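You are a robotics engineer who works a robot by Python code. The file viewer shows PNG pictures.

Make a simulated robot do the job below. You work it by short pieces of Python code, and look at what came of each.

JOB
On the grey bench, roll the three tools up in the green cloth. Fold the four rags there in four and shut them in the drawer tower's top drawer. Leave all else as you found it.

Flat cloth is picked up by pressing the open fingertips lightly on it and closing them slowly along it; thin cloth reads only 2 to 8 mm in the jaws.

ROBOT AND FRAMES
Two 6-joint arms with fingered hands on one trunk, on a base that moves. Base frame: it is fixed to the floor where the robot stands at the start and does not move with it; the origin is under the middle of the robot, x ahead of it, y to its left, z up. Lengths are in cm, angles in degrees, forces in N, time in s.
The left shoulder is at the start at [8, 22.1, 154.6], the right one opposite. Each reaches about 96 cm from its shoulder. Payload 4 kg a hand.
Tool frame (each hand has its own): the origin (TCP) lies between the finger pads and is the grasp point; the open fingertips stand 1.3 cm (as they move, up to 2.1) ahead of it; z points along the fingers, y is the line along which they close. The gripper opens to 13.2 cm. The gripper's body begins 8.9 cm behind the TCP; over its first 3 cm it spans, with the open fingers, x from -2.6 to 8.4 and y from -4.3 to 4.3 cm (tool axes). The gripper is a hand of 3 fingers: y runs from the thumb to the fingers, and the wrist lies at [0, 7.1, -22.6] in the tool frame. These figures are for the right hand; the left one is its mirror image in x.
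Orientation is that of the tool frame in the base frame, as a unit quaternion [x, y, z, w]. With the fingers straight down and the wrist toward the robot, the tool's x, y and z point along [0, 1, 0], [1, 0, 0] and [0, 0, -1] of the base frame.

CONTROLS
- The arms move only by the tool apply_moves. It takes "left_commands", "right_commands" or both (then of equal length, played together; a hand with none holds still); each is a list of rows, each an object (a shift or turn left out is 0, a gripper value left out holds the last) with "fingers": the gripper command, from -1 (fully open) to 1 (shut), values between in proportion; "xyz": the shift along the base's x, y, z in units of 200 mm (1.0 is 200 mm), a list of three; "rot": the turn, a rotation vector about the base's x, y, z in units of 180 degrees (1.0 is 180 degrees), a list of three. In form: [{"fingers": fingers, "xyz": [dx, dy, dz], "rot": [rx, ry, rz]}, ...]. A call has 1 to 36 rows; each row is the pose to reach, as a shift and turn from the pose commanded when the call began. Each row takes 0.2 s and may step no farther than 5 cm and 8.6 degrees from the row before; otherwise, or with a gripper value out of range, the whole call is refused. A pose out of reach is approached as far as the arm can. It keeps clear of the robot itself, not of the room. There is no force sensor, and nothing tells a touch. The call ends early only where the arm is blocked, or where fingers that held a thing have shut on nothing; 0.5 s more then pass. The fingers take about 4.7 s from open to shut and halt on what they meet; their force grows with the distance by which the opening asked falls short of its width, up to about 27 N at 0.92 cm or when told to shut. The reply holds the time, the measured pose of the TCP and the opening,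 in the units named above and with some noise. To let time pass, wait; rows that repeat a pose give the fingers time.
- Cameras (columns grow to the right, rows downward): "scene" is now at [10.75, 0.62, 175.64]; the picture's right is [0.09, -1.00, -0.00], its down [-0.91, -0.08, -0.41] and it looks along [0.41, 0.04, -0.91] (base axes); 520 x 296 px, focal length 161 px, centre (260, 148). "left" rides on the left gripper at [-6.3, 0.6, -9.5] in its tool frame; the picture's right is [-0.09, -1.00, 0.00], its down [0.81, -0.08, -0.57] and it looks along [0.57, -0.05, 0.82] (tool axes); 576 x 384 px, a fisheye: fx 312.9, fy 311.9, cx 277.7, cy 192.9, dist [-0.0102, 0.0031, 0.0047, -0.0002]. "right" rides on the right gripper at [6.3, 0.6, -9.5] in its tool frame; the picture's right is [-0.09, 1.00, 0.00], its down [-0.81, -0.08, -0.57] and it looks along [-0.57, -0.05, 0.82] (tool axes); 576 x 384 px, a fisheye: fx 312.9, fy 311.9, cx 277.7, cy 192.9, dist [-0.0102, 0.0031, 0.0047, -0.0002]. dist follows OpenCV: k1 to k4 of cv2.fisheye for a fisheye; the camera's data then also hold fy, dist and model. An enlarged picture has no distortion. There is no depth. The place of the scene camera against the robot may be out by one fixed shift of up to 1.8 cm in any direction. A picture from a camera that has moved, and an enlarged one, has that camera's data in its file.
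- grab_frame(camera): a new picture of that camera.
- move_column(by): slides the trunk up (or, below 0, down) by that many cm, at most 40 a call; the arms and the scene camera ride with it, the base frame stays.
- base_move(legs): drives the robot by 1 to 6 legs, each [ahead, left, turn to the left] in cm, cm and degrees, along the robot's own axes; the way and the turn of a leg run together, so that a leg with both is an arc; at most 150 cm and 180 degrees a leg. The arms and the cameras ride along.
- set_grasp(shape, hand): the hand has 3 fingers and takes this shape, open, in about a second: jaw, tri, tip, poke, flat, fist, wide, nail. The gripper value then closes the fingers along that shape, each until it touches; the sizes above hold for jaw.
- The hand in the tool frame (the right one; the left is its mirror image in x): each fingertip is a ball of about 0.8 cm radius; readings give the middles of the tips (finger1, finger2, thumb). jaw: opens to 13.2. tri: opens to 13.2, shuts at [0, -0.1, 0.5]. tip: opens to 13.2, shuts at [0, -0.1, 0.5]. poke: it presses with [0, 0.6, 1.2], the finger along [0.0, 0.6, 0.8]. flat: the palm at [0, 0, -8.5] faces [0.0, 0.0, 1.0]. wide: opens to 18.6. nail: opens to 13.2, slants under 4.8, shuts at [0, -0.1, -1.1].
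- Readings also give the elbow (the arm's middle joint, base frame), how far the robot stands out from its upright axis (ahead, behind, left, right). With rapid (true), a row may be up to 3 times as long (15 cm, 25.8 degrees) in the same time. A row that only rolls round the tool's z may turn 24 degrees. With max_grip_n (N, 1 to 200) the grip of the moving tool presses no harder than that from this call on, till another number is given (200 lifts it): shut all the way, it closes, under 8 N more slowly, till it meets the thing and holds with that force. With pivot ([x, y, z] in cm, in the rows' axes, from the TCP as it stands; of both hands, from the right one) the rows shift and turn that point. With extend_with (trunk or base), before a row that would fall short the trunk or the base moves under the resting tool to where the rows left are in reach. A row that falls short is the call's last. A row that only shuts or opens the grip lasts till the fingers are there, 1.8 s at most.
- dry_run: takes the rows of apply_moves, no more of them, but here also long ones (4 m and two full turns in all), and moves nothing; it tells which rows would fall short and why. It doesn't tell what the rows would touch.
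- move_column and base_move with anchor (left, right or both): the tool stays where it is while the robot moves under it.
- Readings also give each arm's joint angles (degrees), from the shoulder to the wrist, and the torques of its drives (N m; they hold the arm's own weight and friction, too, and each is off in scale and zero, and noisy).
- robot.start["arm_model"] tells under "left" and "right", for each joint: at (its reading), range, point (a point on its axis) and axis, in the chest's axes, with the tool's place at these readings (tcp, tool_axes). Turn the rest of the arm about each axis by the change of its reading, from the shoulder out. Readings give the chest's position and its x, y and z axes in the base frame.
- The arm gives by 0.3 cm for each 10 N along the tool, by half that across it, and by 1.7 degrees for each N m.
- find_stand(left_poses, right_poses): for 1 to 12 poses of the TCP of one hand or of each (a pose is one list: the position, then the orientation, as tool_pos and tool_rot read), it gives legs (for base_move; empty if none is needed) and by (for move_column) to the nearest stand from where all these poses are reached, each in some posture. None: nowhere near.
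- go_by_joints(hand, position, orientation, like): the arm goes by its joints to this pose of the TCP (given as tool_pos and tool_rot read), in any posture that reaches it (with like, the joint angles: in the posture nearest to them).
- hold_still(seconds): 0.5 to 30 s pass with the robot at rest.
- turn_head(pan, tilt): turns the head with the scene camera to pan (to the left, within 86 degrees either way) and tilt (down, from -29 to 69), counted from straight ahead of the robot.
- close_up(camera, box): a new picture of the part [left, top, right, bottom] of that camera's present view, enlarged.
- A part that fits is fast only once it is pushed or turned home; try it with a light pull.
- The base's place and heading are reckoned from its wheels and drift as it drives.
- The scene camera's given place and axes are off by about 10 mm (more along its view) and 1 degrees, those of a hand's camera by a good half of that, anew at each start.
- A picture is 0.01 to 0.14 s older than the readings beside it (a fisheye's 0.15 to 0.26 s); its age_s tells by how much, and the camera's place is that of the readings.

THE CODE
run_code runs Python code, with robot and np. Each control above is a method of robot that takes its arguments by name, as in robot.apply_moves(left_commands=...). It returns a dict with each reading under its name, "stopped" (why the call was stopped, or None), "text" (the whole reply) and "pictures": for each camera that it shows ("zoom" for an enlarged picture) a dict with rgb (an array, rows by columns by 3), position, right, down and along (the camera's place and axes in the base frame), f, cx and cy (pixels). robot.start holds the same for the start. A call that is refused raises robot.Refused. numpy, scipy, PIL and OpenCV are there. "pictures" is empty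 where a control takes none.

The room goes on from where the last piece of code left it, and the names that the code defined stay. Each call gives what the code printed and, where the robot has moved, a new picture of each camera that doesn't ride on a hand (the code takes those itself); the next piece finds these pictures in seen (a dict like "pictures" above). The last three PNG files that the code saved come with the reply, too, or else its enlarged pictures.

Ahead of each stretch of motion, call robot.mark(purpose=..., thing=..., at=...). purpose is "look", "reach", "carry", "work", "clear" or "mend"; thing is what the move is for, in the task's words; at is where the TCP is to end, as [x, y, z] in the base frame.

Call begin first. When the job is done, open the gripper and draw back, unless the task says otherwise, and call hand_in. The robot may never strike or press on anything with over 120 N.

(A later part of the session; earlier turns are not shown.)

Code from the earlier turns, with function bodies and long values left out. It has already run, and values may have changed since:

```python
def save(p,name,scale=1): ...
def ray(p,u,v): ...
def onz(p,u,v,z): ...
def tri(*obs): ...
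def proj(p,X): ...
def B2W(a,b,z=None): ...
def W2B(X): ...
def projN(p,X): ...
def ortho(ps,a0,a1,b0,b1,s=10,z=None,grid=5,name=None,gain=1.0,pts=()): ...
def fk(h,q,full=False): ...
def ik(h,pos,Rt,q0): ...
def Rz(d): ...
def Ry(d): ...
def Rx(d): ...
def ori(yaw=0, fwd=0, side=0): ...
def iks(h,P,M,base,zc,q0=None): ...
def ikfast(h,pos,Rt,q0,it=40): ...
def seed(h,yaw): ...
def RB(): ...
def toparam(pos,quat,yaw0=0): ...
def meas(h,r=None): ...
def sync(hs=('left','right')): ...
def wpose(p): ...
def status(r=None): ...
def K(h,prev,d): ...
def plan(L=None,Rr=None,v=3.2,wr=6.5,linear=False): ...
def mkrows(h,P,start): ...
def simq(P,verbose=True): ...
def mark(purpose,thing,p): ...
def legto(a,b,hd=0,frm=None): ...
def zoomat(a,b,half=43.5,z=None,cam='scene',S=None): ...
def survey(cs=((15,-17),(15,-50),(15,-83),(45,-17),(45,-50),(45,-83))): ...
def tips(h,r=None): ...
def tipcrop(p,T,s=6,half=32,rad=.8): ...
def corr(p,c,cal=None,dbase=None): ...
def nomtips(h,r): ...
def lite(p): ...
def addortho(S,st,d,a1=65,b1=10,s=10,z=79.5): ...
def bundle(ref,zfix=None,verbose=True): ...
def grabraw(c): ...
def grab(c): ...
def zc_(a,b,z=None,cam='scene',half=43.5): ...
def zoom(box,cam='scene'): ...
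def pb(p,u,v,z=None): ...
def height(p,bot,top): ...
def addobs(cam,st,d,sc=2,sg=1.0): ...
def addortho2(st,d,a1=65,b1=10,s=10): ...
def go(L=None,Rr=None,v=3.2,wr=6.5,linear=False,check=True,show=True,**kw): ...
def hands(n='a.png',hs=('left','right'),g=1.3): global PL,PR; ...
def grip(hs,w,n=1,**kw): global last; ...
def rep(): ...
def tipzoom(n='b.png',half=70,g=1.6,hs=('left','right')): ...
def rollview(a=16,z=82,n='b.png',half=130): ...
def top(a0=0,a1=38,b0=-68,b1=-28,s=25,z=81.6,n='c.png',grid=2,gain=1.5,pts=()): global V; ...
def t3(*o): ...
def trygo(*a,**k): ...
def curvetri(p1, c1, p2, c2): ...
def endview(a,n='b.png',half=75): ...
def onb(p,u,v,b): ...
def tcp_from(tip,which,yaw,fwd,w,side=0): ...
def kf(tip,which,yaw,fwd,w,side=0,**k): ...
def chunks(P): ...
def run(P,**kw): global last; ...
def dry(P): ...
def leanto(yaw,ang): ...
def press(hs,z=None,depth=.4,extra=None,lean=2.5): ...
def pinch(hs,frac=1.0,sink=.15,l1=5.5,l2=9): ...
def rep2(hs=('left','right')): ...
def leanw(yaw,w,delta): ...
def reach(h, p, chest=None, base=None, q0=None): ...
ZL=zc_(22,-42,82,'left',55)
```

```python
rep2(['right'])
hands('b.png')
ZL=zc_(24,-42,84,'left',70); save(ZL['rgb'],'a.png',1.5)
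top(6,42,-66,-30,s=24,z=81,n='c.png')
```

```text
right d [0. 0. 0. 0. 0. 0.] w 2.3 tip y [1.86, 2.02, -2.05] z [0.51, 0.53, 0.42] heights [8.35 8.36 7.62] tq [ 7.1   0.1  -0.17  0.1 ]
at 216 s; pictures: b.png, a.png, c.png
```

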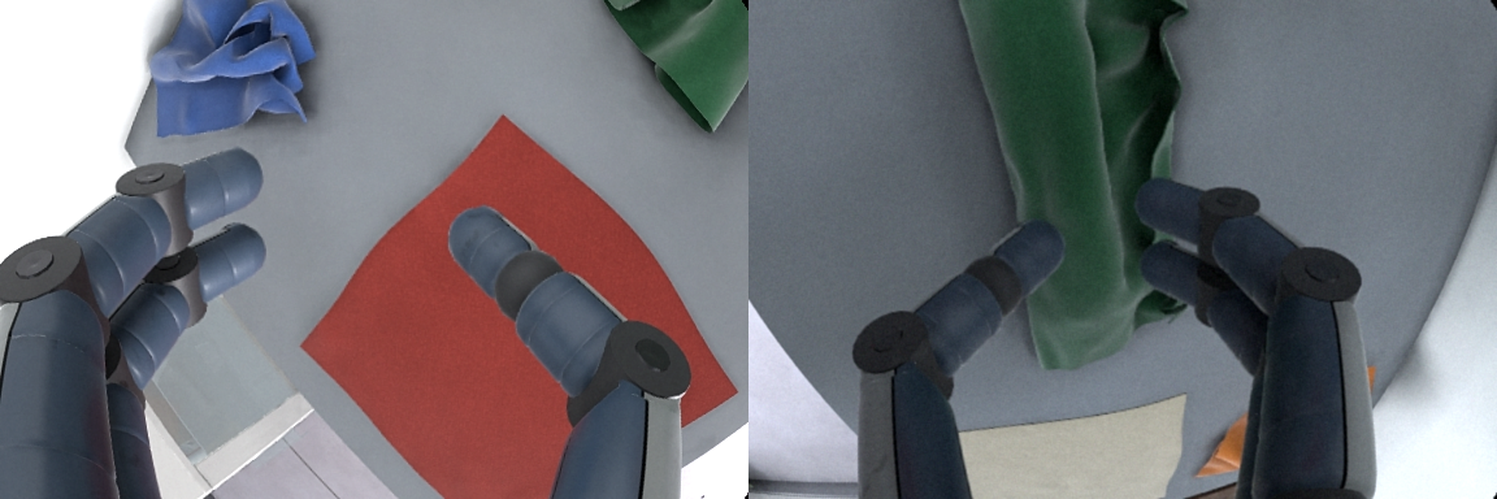

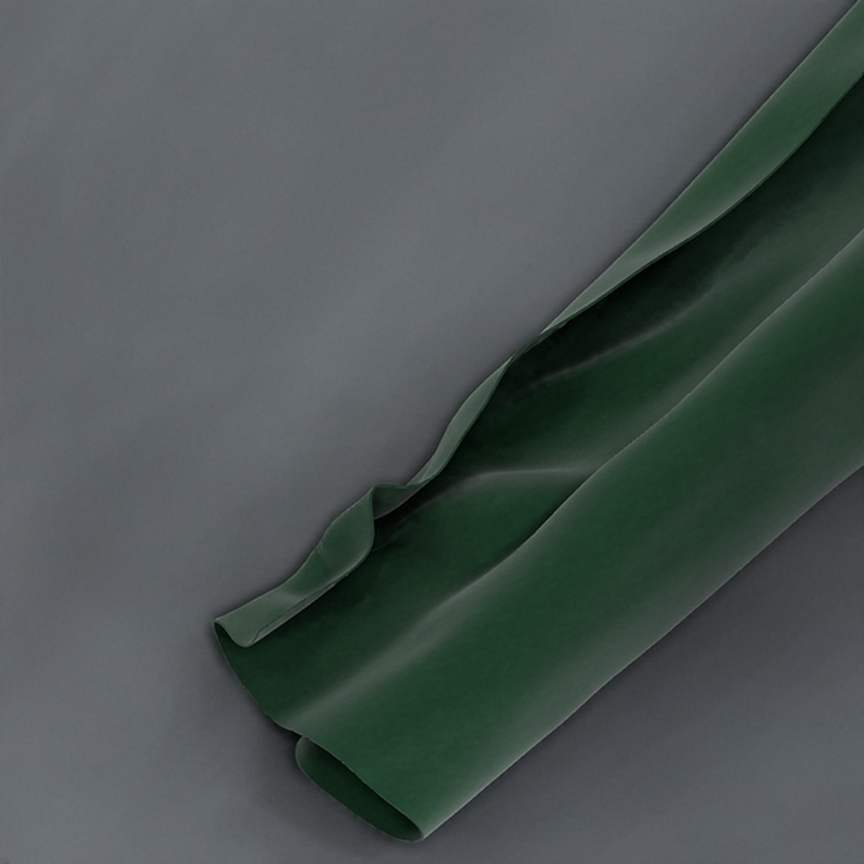

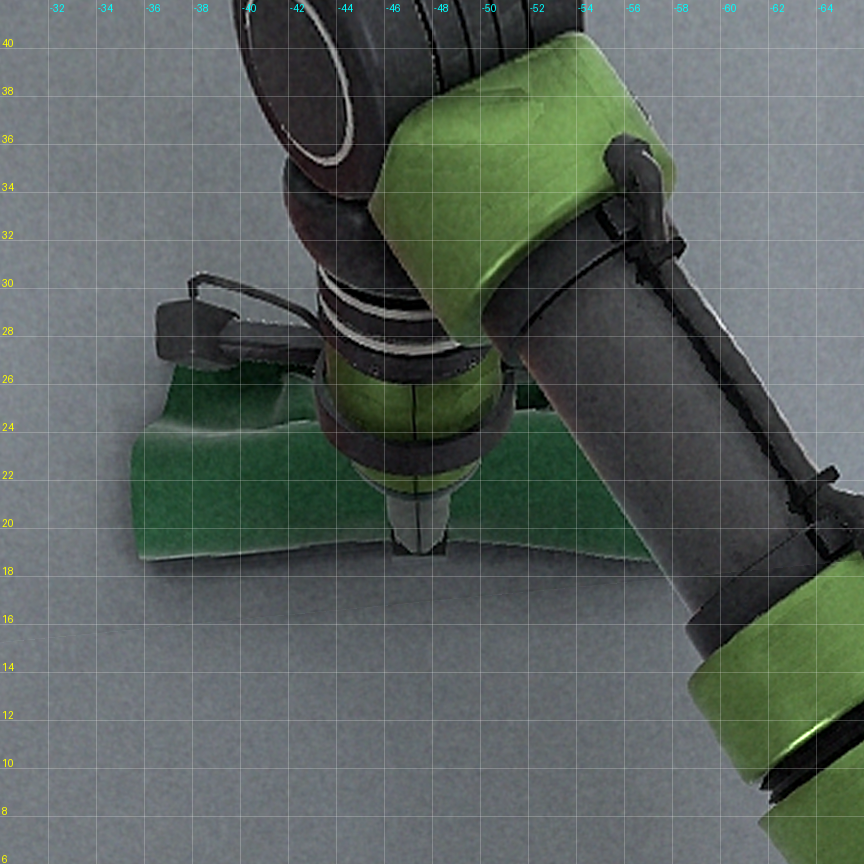

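```python
ZR=zc_(23,-47.5,82,'right',110); save(ZR['rgb'],'b.png',1.5)
ZL=zc_(22,-37,81.5,'left',30); save(ZL['rgb'],'a.png',1.5)
ZS=zc_(22,-38,81.5,'scene',20); save(ZS['rgb'],'c.png',1.7)
print([W2B(p['position']).round(1) for p in (ZR,ZL,ZS)])
```

```text
[array([ 21.1, -40.6,  98.5]), array([ 23.5, -27.6, 106. ]), array([ -7.5, -48.7, 173.4])]
at 216 s; pictures: b.png, a.png, c.png
```

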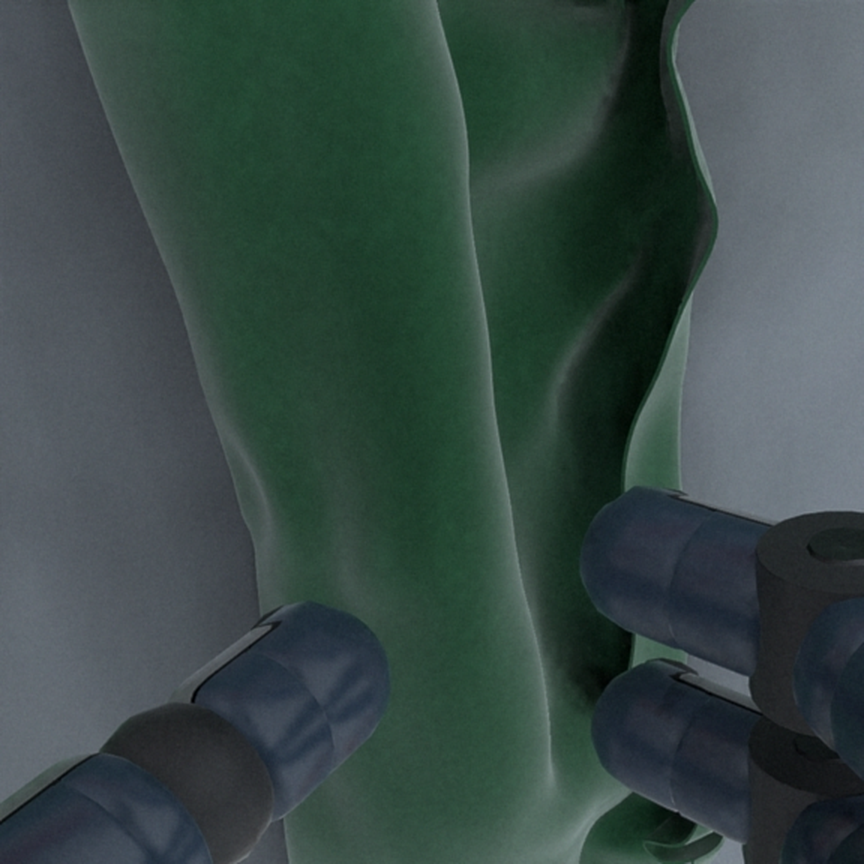

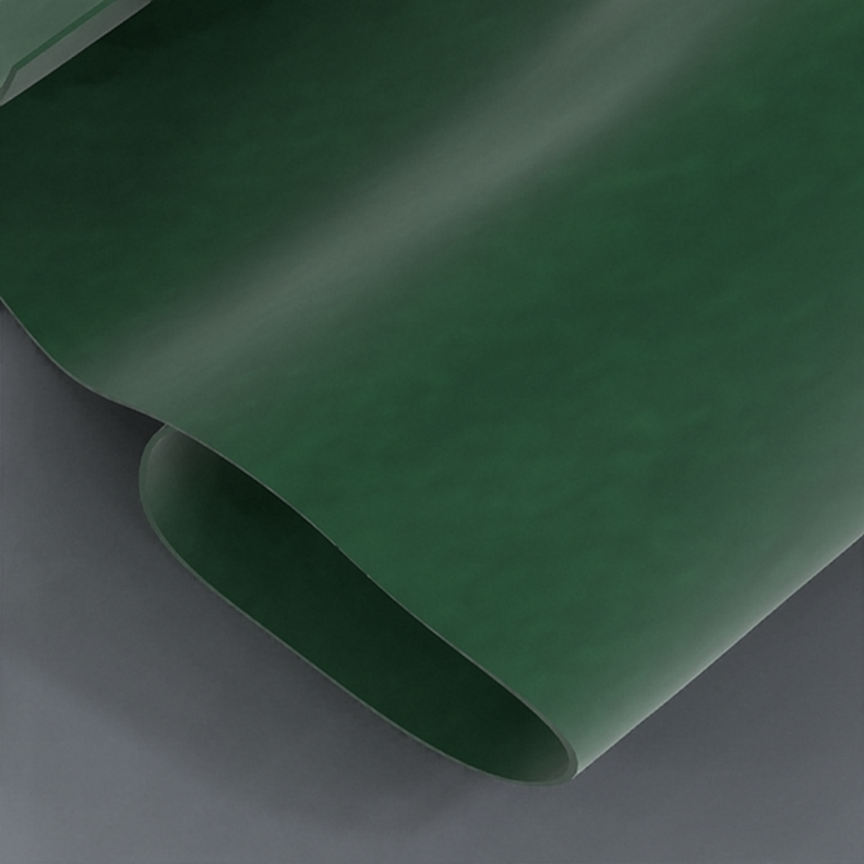

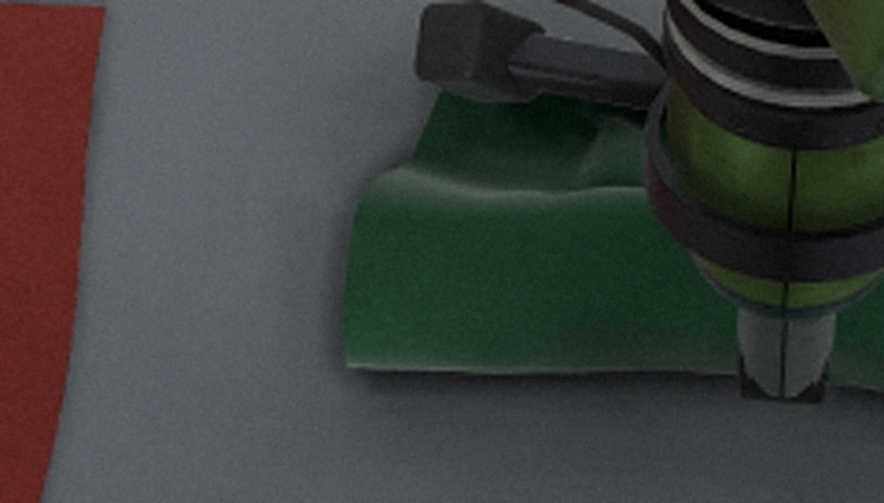

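```python
for nm,pts in (('near',[(100,80),(165,260),(205,390),(255,560)]),('far',[(460,100),(470,200),(492,390),(520,600)]),('hem',[(670,50),(715,230),(680,450)])):
    for u,v in pts: print(nm,[pb(ZR,u/1.5,v/1.5,z).round(2)[:2] for z in (81,82,83,84)])
for u,v in [(640,187),(520,195),(640,372),(740,374)]: print('S',[pb(ZS,u/1.7,v/1.7,z).round(2)[:2] for z in (81,82,83,84)])
print(t3((ZL,577/1.5,772/1.5),(ZS,347/1.7,364/1.7)))
```

```text
near [array([ 19.17, -41.72]), array([ 19.27, -41.66]), array([ 19.38, -41.59]), array([ 19.49, -41.52])]
near [array([ 19.4 , -44.08]), array([ 19.49, -43.88]), array([ 19.59, -43.68]), array([ 19.68, -43.47])]
near [array([ 19.49, -46.06]), array([ 19.58, -45.74]), array([ 19.67, -45.43]), array([ 19.76, -45.11])]
near [array([ 19.6, -49.1]), array([ 19.68, -48.61]), array([ 19.76, -48.12]), array([ 19.85, -47.64])]
far [array([ 24.01, -42.51]), array([ 23.84, -42.4 ]), array([ 23.67, -42.29]), array([ 23.5 , -42.18])]
far [array([ 24.01, -43.85]), array([ 23.84, -43.67]), array([ 23.67, -43.48]), array([ 23.5 , -43.29])]
far [array([ 24.05, -46.81]), array([ 23.88, -46.45]), array([ 23.7, -46.1]), array([ 23.53, -45.74])]
far [array([ 24.17, -50.89]), array([ 23.99, -50.3 ]), array([ 23.81, -49.71]), array([ 23.64, -49.12])]
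hem [array([ 27.19, -42.22]), array([ 26.83, -42.13]), array([ 26.48, -42.03]), array([ 26.13, -41.94])]
hem [array([ 27.93, -44.81]), array([ 27.53, -44.57]), array([ 27.14, -44.33]), array([ 26.75, -44.08])]
hem [array([ 27.33, -48.46]), array([ 26.97, -48.01]), array([ 26.61, -47.56]), array([ 26.25, -47.1 ])]
S [array([ 24.51, -43.11]), array([ 24.17, -43.17]), array([ 23.82, -43.23]), array([ 23.48, -43.29])]
S [array([ 23.97, -39.87]), array([ 23.63, -39.96]), array([ 23.29, -40.06]), array([ 22.95, -40.16])]
S [array([ 19.33, -43.66]), array([ 19.04, -43.71]), array([ 18.75, -43.77]), array([ 18.46, -43.82])]
S [array([ 19.53, -46.32]), array([ 19.24, -46.35]), array([ 18.95, -46.37]), array([ 18.66, -46.4 ])]
(array([ 18.62, -35.95,  81.72]), [0.02, 0.02])
at 216 s; pictures: none, as the robot has not moved
```

```python
mark('mend','green cloth',[21.75,-47.6,81.35])
go(None,[dict(a=21.8,b=-47.6,z=85.4,yaw=0,fwd=6.5,side=0,w=5.7),dict(a=21.75,z=81.35,fwd=.5,v=1.0)],v=1.6,wr=4,show=False);rep2(['right'])
go(None,[dict(w=3.4,n=7),dict(w=2.2,n=3),dict(w=0,n=4)],show=False,check=False,linear=True,max_grip_n=200);rep2(['right'])
hands('b.png',hs=('right',))
```

```text
right d [-0.01  0.03  0.14  0.06 -0.02 -0.07] w 5.67 tip y [3.61, 3.57, -3.82] z [0.54, 0.49, 0.35] heights [0.98 1.03 1.11] tq [ 4.97  0.4  -0.11  0.  ]
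  right d [ 0.01  0.    0.1   0.06  0.14 -0.1 ] w 3.55 tip y [2.47, 2.46, -2.29] z [0.49, 0.48, 0.35] heights [0.99 1.   1.07] tq [ 5.08  0.26 -0.6   0.1 ]
at 222 s; pictures: scene, b.png
```

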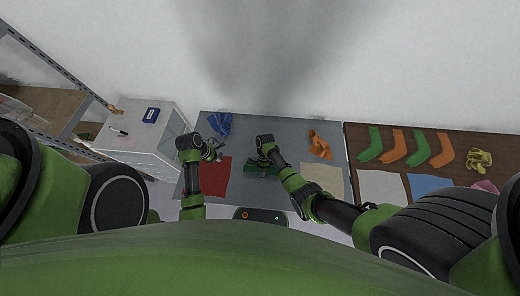

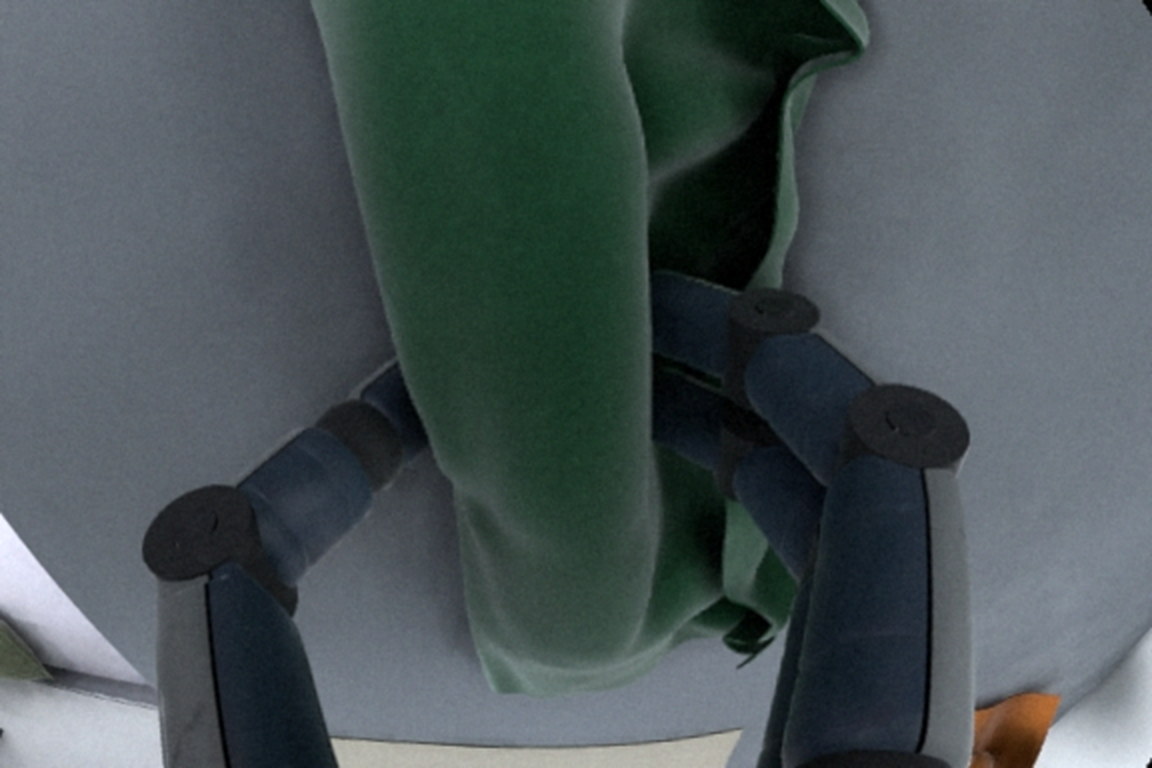

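```python
trygo(None,[dict(z=83.4,fwd=2,v=.5)],wr=3,show=False);rep2(['right'])
hands('b.png',hs=('right',))
ZL=zc_(24,-42,84,'left',70); save(ZL['rgb'],'a.png',1.5)
```

```text
right d [-0.03  0.01  0.01  0.06 -0.28 -0.02] w 3.53 tip y [2.47, 2.46, -2.4] z [0.49, 0.48, 0.34] heights [2.99 3.   3.  ] tq [ 7.72  0.41 -0.76  0.19]
at 224 s; pictures: scene, b.png, a.png
```

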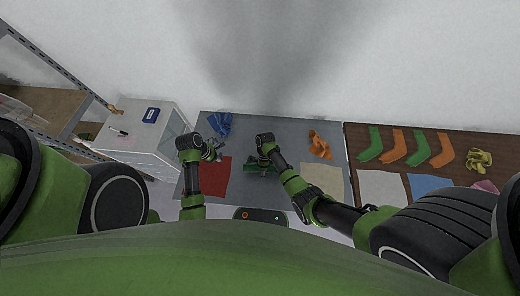

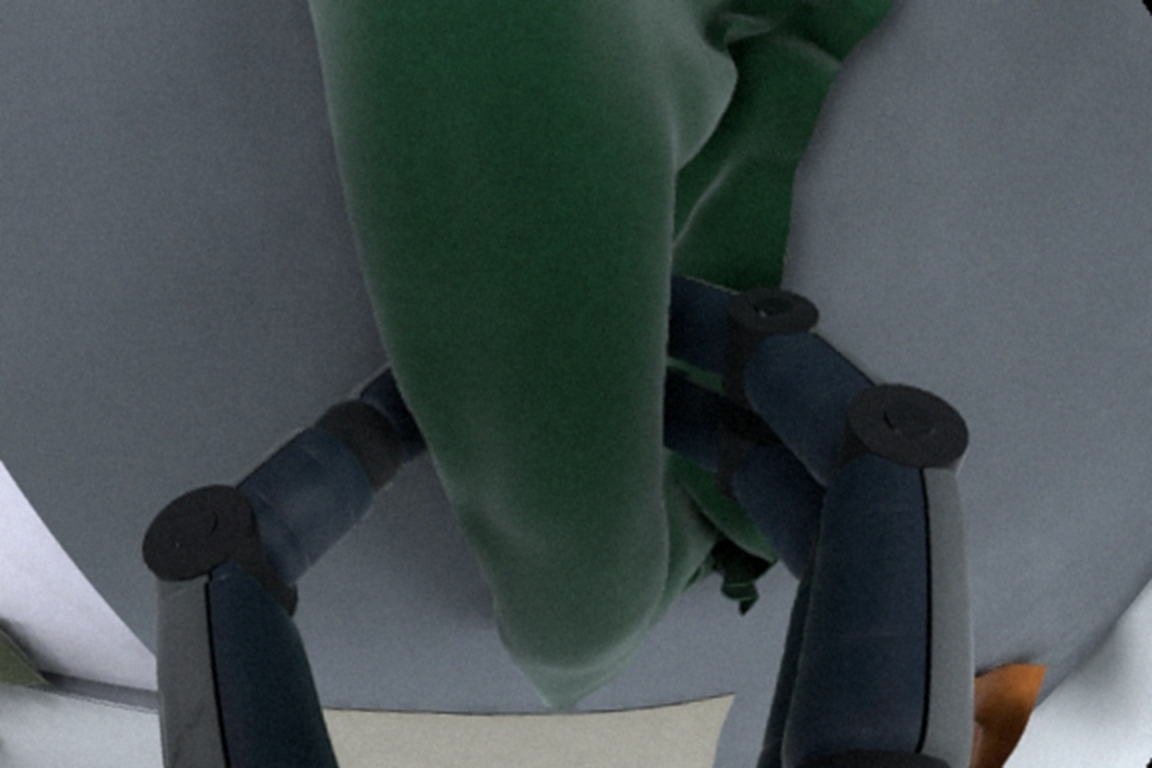

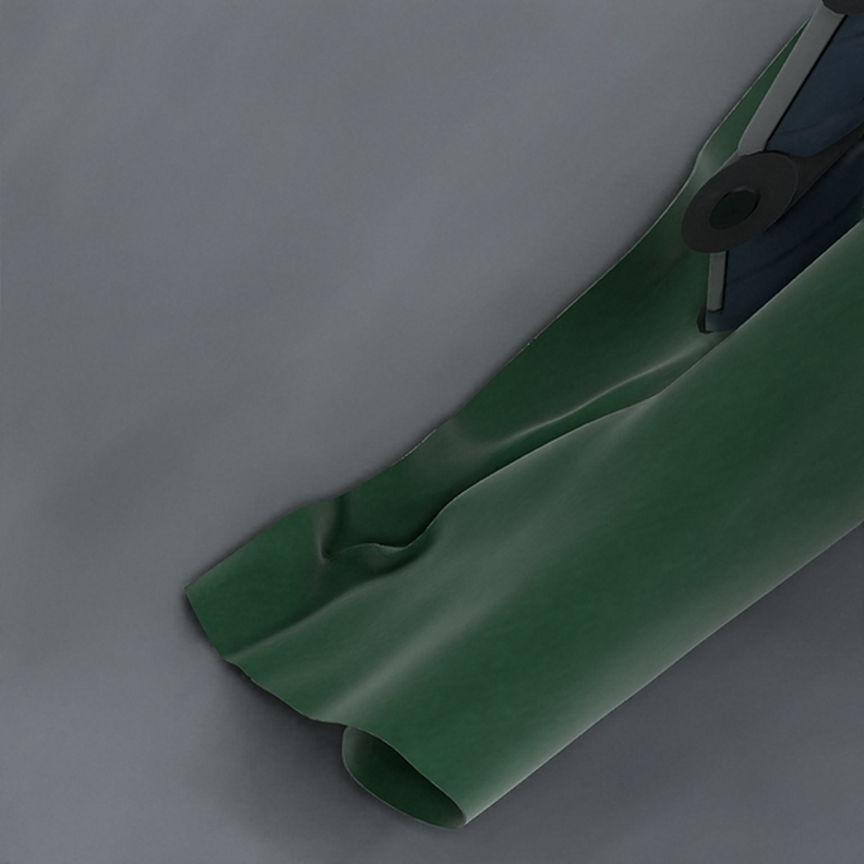

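```python
mark('work','green cloth',[22.8,-47.6,88.4])
trygo(None,[dict(a=22.8,z=88.4,fwd=12.5,v=.9)],wr=2.5,show=False);rep2(['right'])
hands('b.png',hs=('right',))
ZL=zc_(24,-41,85,'left',70); save(ZL['rgb'],'a.png',1.5)
top(6,42,-66,-30,s=24,z=85,n='c.png')
```

```text
right d [-0.01 -0.01  0.03  0.01 -0.07  0.13] w 3.51 tip y [2.47, 2.46, -2.4] z [0.49, 0.48, 0.34] heights [8.49 8.49 7.58] tq [ 8.02  0.18 -0.35  0.14]
at 226 s; pictures: scene, b.png, a.png, c.png
```

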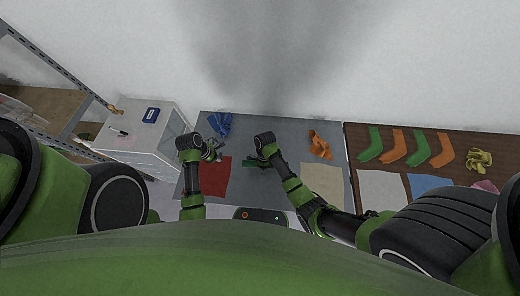

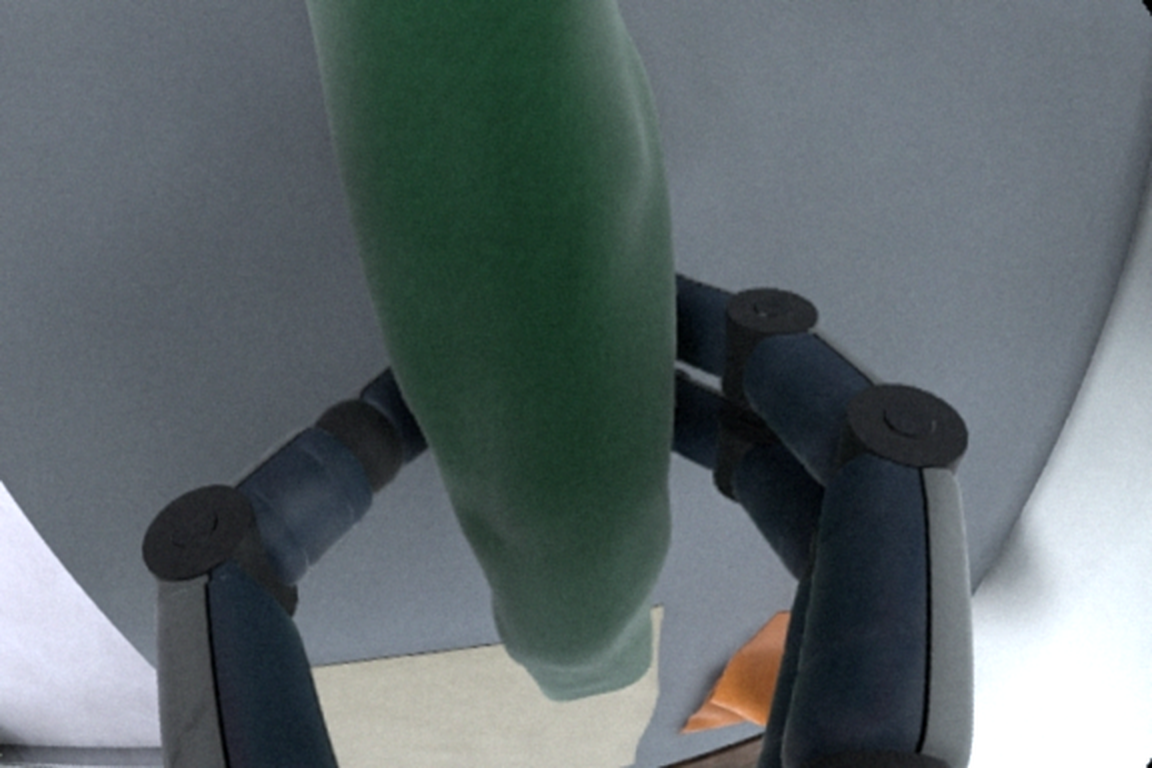

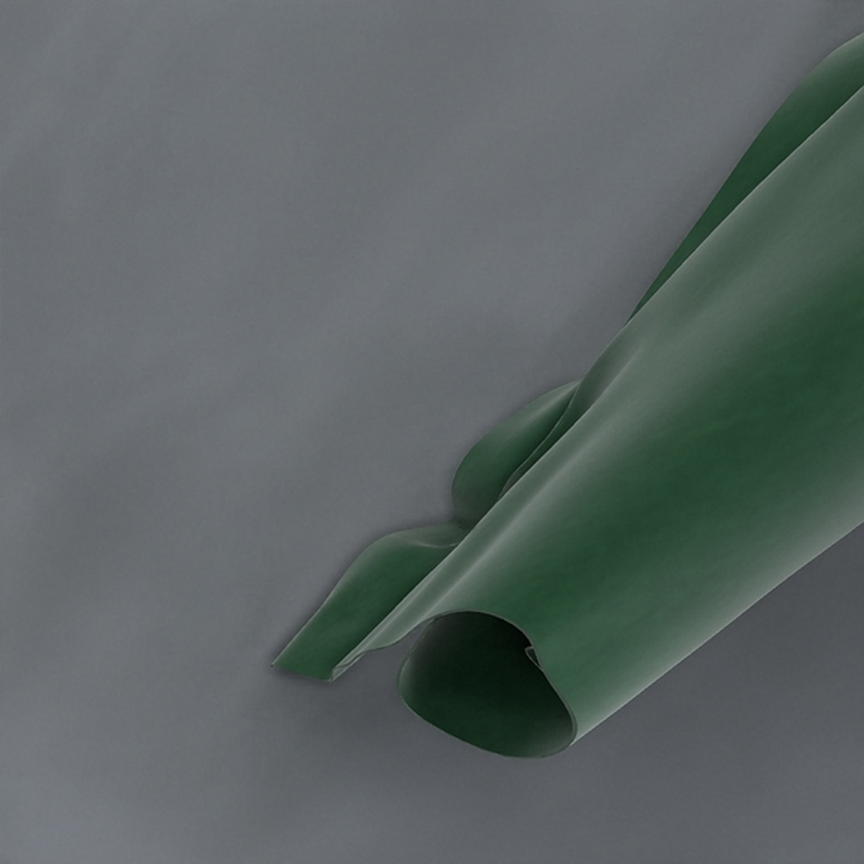

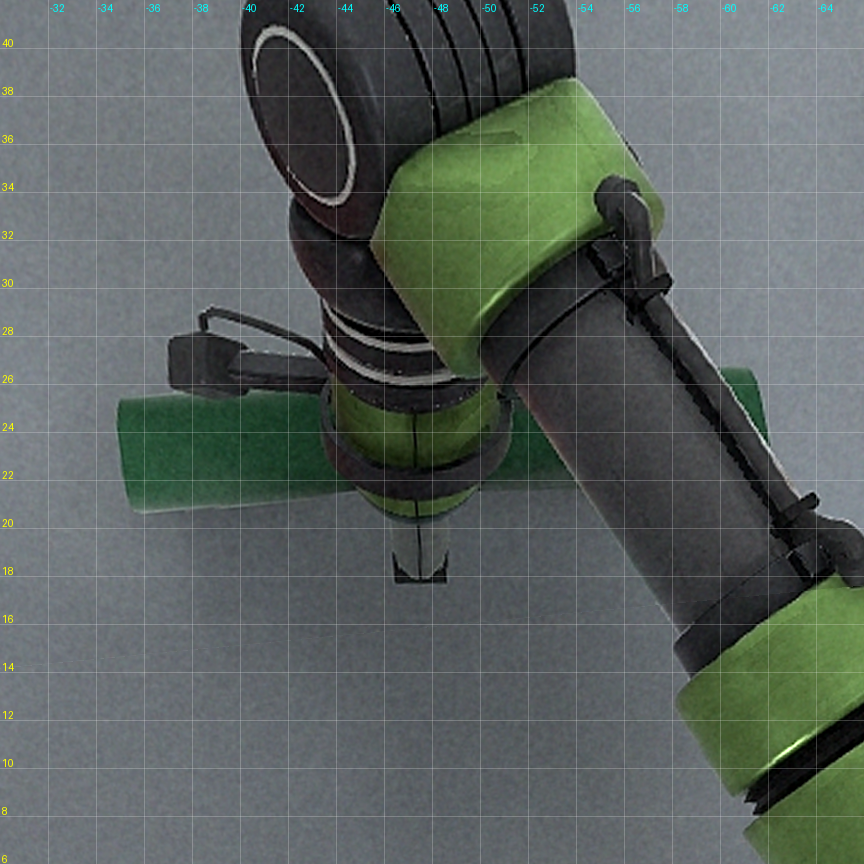

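```python
ks=[dict(a=23.8,z=90.0,fwd=16),dict(a=26.0,z=88.2,fwd=13),dict(a=30,z=84.2,fwd=6),dict(a=32.0,z=82.2,fwd=3),dict(a=32.3,z=81.55,fwd=2.5,v=.5)]
P=plan(None,ks,v=1.1,wr=2.5);t=dry(P)['text'];print(t[:100]);simq(P);assert 'fall short' not in t
mark('work','green cloth',[32.3,-47.6,81.55])
trygo(None,ks,v=1.1,wr=2.5,show=False);rep2(['right'])
hands('b.png',hs=('right',))
ZL=zc_(30,-41,82,'left',70); save(ZL['rgb'],'a.png',1.5)
top(12,48,-66,-30,s=24,z=81,n='c.png')
```

```text
every row is in reach
right fingertips at the last pose, as now bent (base frame): [[93.7, -84.9, 81
right rows 16 ik err 0.02 min [ -34.    3.   32.   14. -114.   23.] max [-26.  32.  91.  16. -99.  38.] end [-26.  32.  32.  15. -99.  23.]
  right d [-0.15  0.22  1.33  0.22 -0.62 -0.04] w 2.61 tip y [1.8, 1.8, -1.33] z [0.44, 0.36, -0.05] heights [2.5  2.58 2.89] tq [ 1.18 -1.31  3.65 -0.02]
at 230 s; pictures: scene, b.png, a.png, c.png
```

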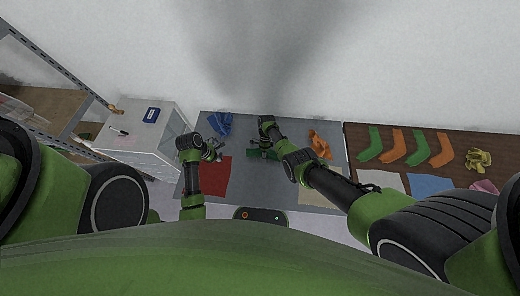

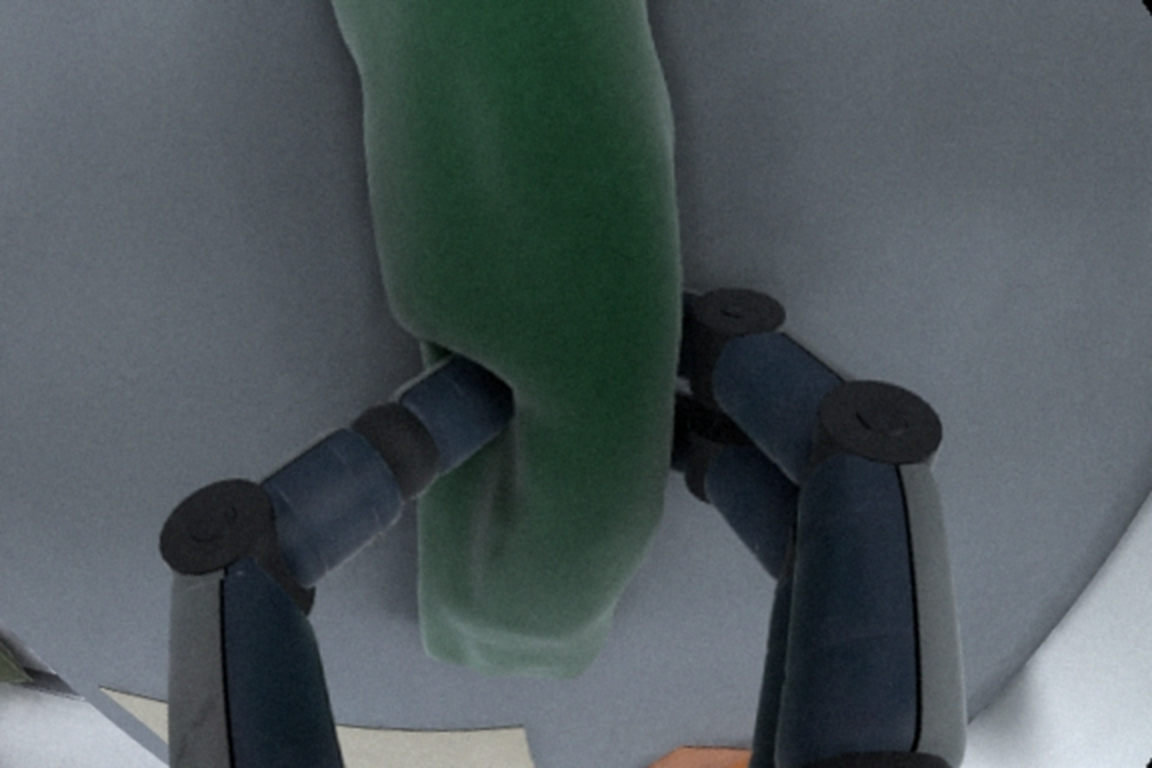

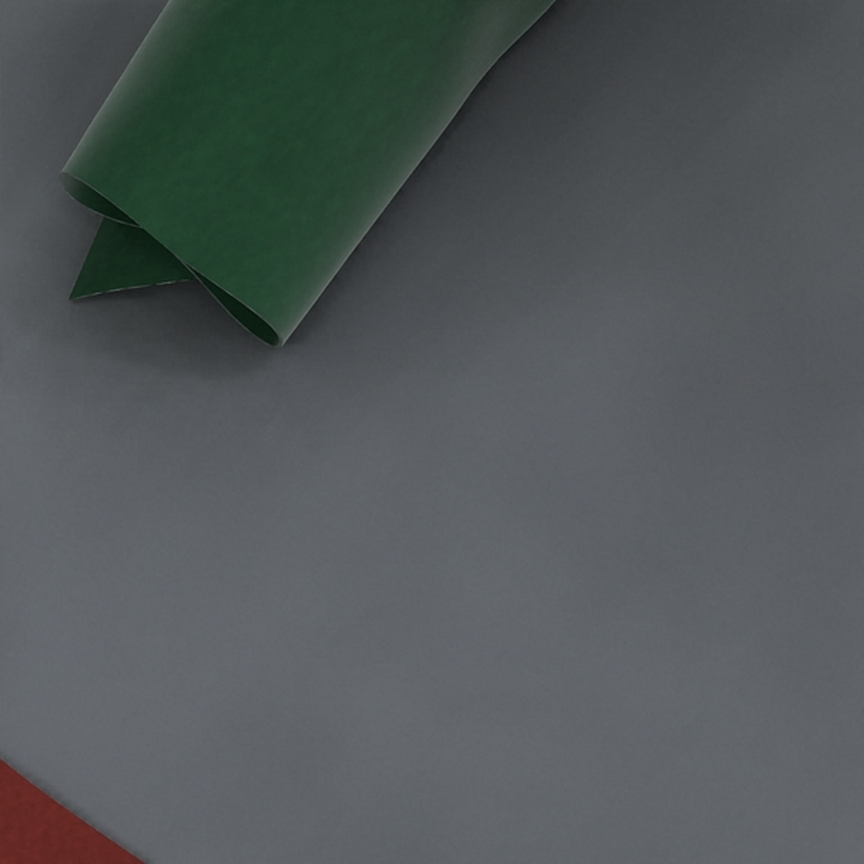

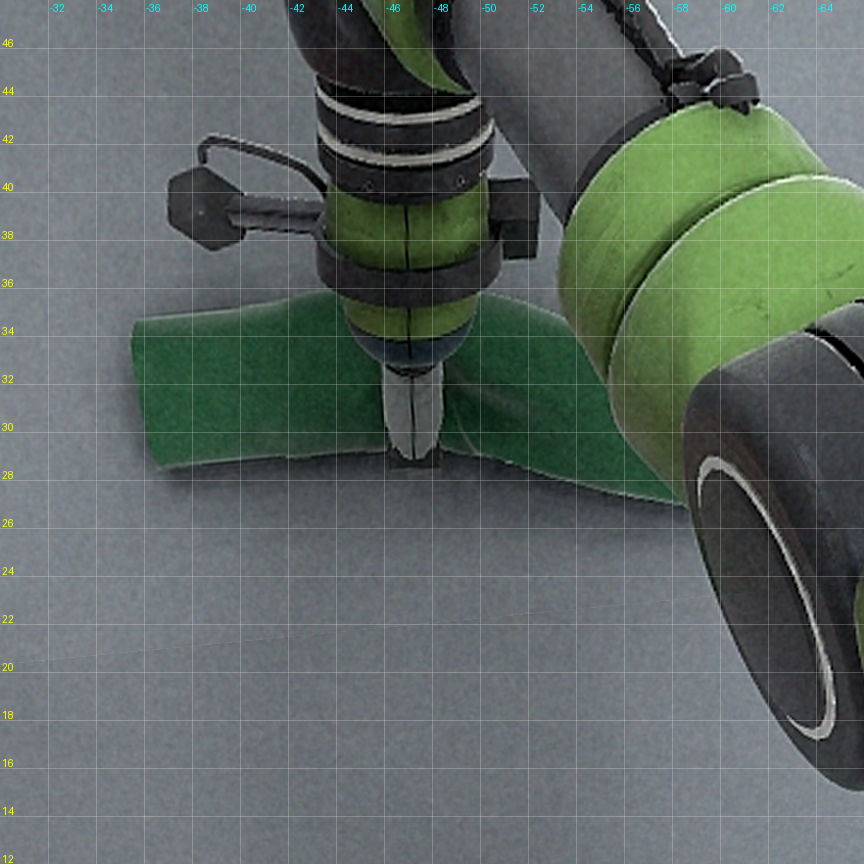

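```python
mark('clear','green cloth',[27,-58,95])
go(None,[dict(z=82.8,n=2),dict(w=2.2,n=3),dict(w=5.8,n=7,z=83.0)],show=False,check=False,linear=True);rep2(['right'])
ks=[dict(a=32,z=87.5,fwd=12),dict(a=28,b=-60,z=95,fwd=32,yaw=-10,w=7)]
go(None,ks)
hands('b.png')
top(12,48,-66,-30,s=24,z=81,n='c.png')
```

```text
right d [ 0.04  0.01 -0.08  0.05  0.18 -0.17] w 5.73 tip y [3.62, 3.62, -3.78] z [0.52, 0.52, 0.43] heights [2.57 2.57 2.31] tq [ 5.4   0.21 -0.43  0.11]
left at [ 26.01 -23.    97.1   30.07  35.9   -0.14] cmd [ 26.   -22.97  97.1   30.07  35.9   -0.14] w 4.86 q [14, -16, 119, 19, -107, 15]
right at [ 28.05 -60.02  95.05 -10.26  31.97   0.02] cmd [ 28. -60.  95. -10.  32.   0.] w 6.9 q [-16, -9, 111, 9, -108, 27]
t 235.7 base [-17.04 -48.13] 0.0 chest z 152.05 stopped None
at 236 s; pictures: scene, b.png, c.png
```

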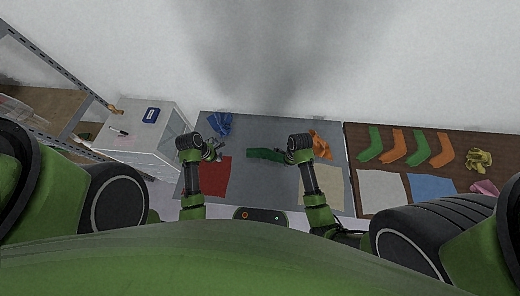

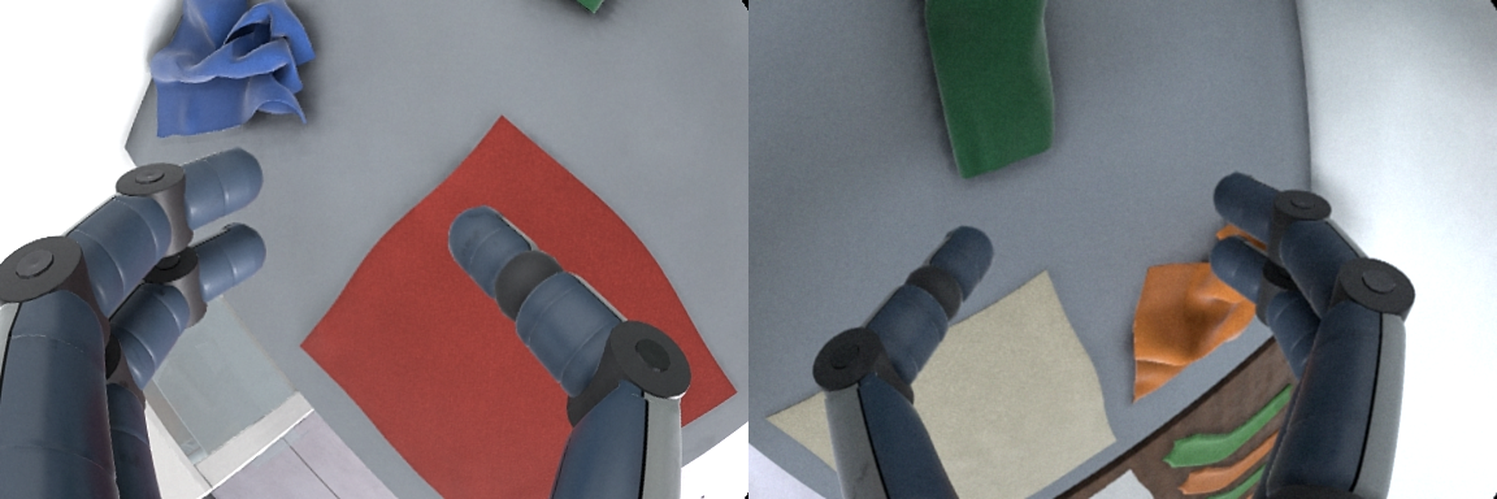

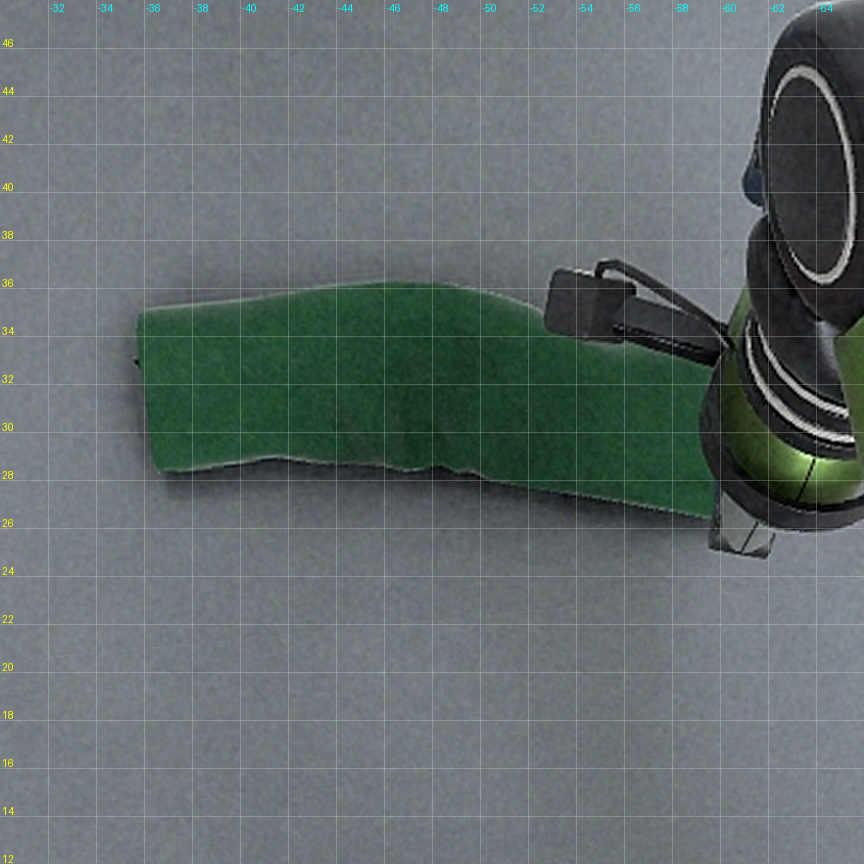

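```python
ZL=zc_(32,-37,81.5,'left',45); save(ZL['rgb'],'a.png',1.5)
ZR=zc_(30,-57,81.5,'right',90); save(ZR['rgb'],'b.png',1.5)
ZS=zc_(31,-48,81.5,'scene',32); save(ZS['rgb'],'c.png',2)
ORG1=zc_(40,-81,81.5,'right',80)
```

```text
at 236 s; pictures: a.png, b.png, c.png
```

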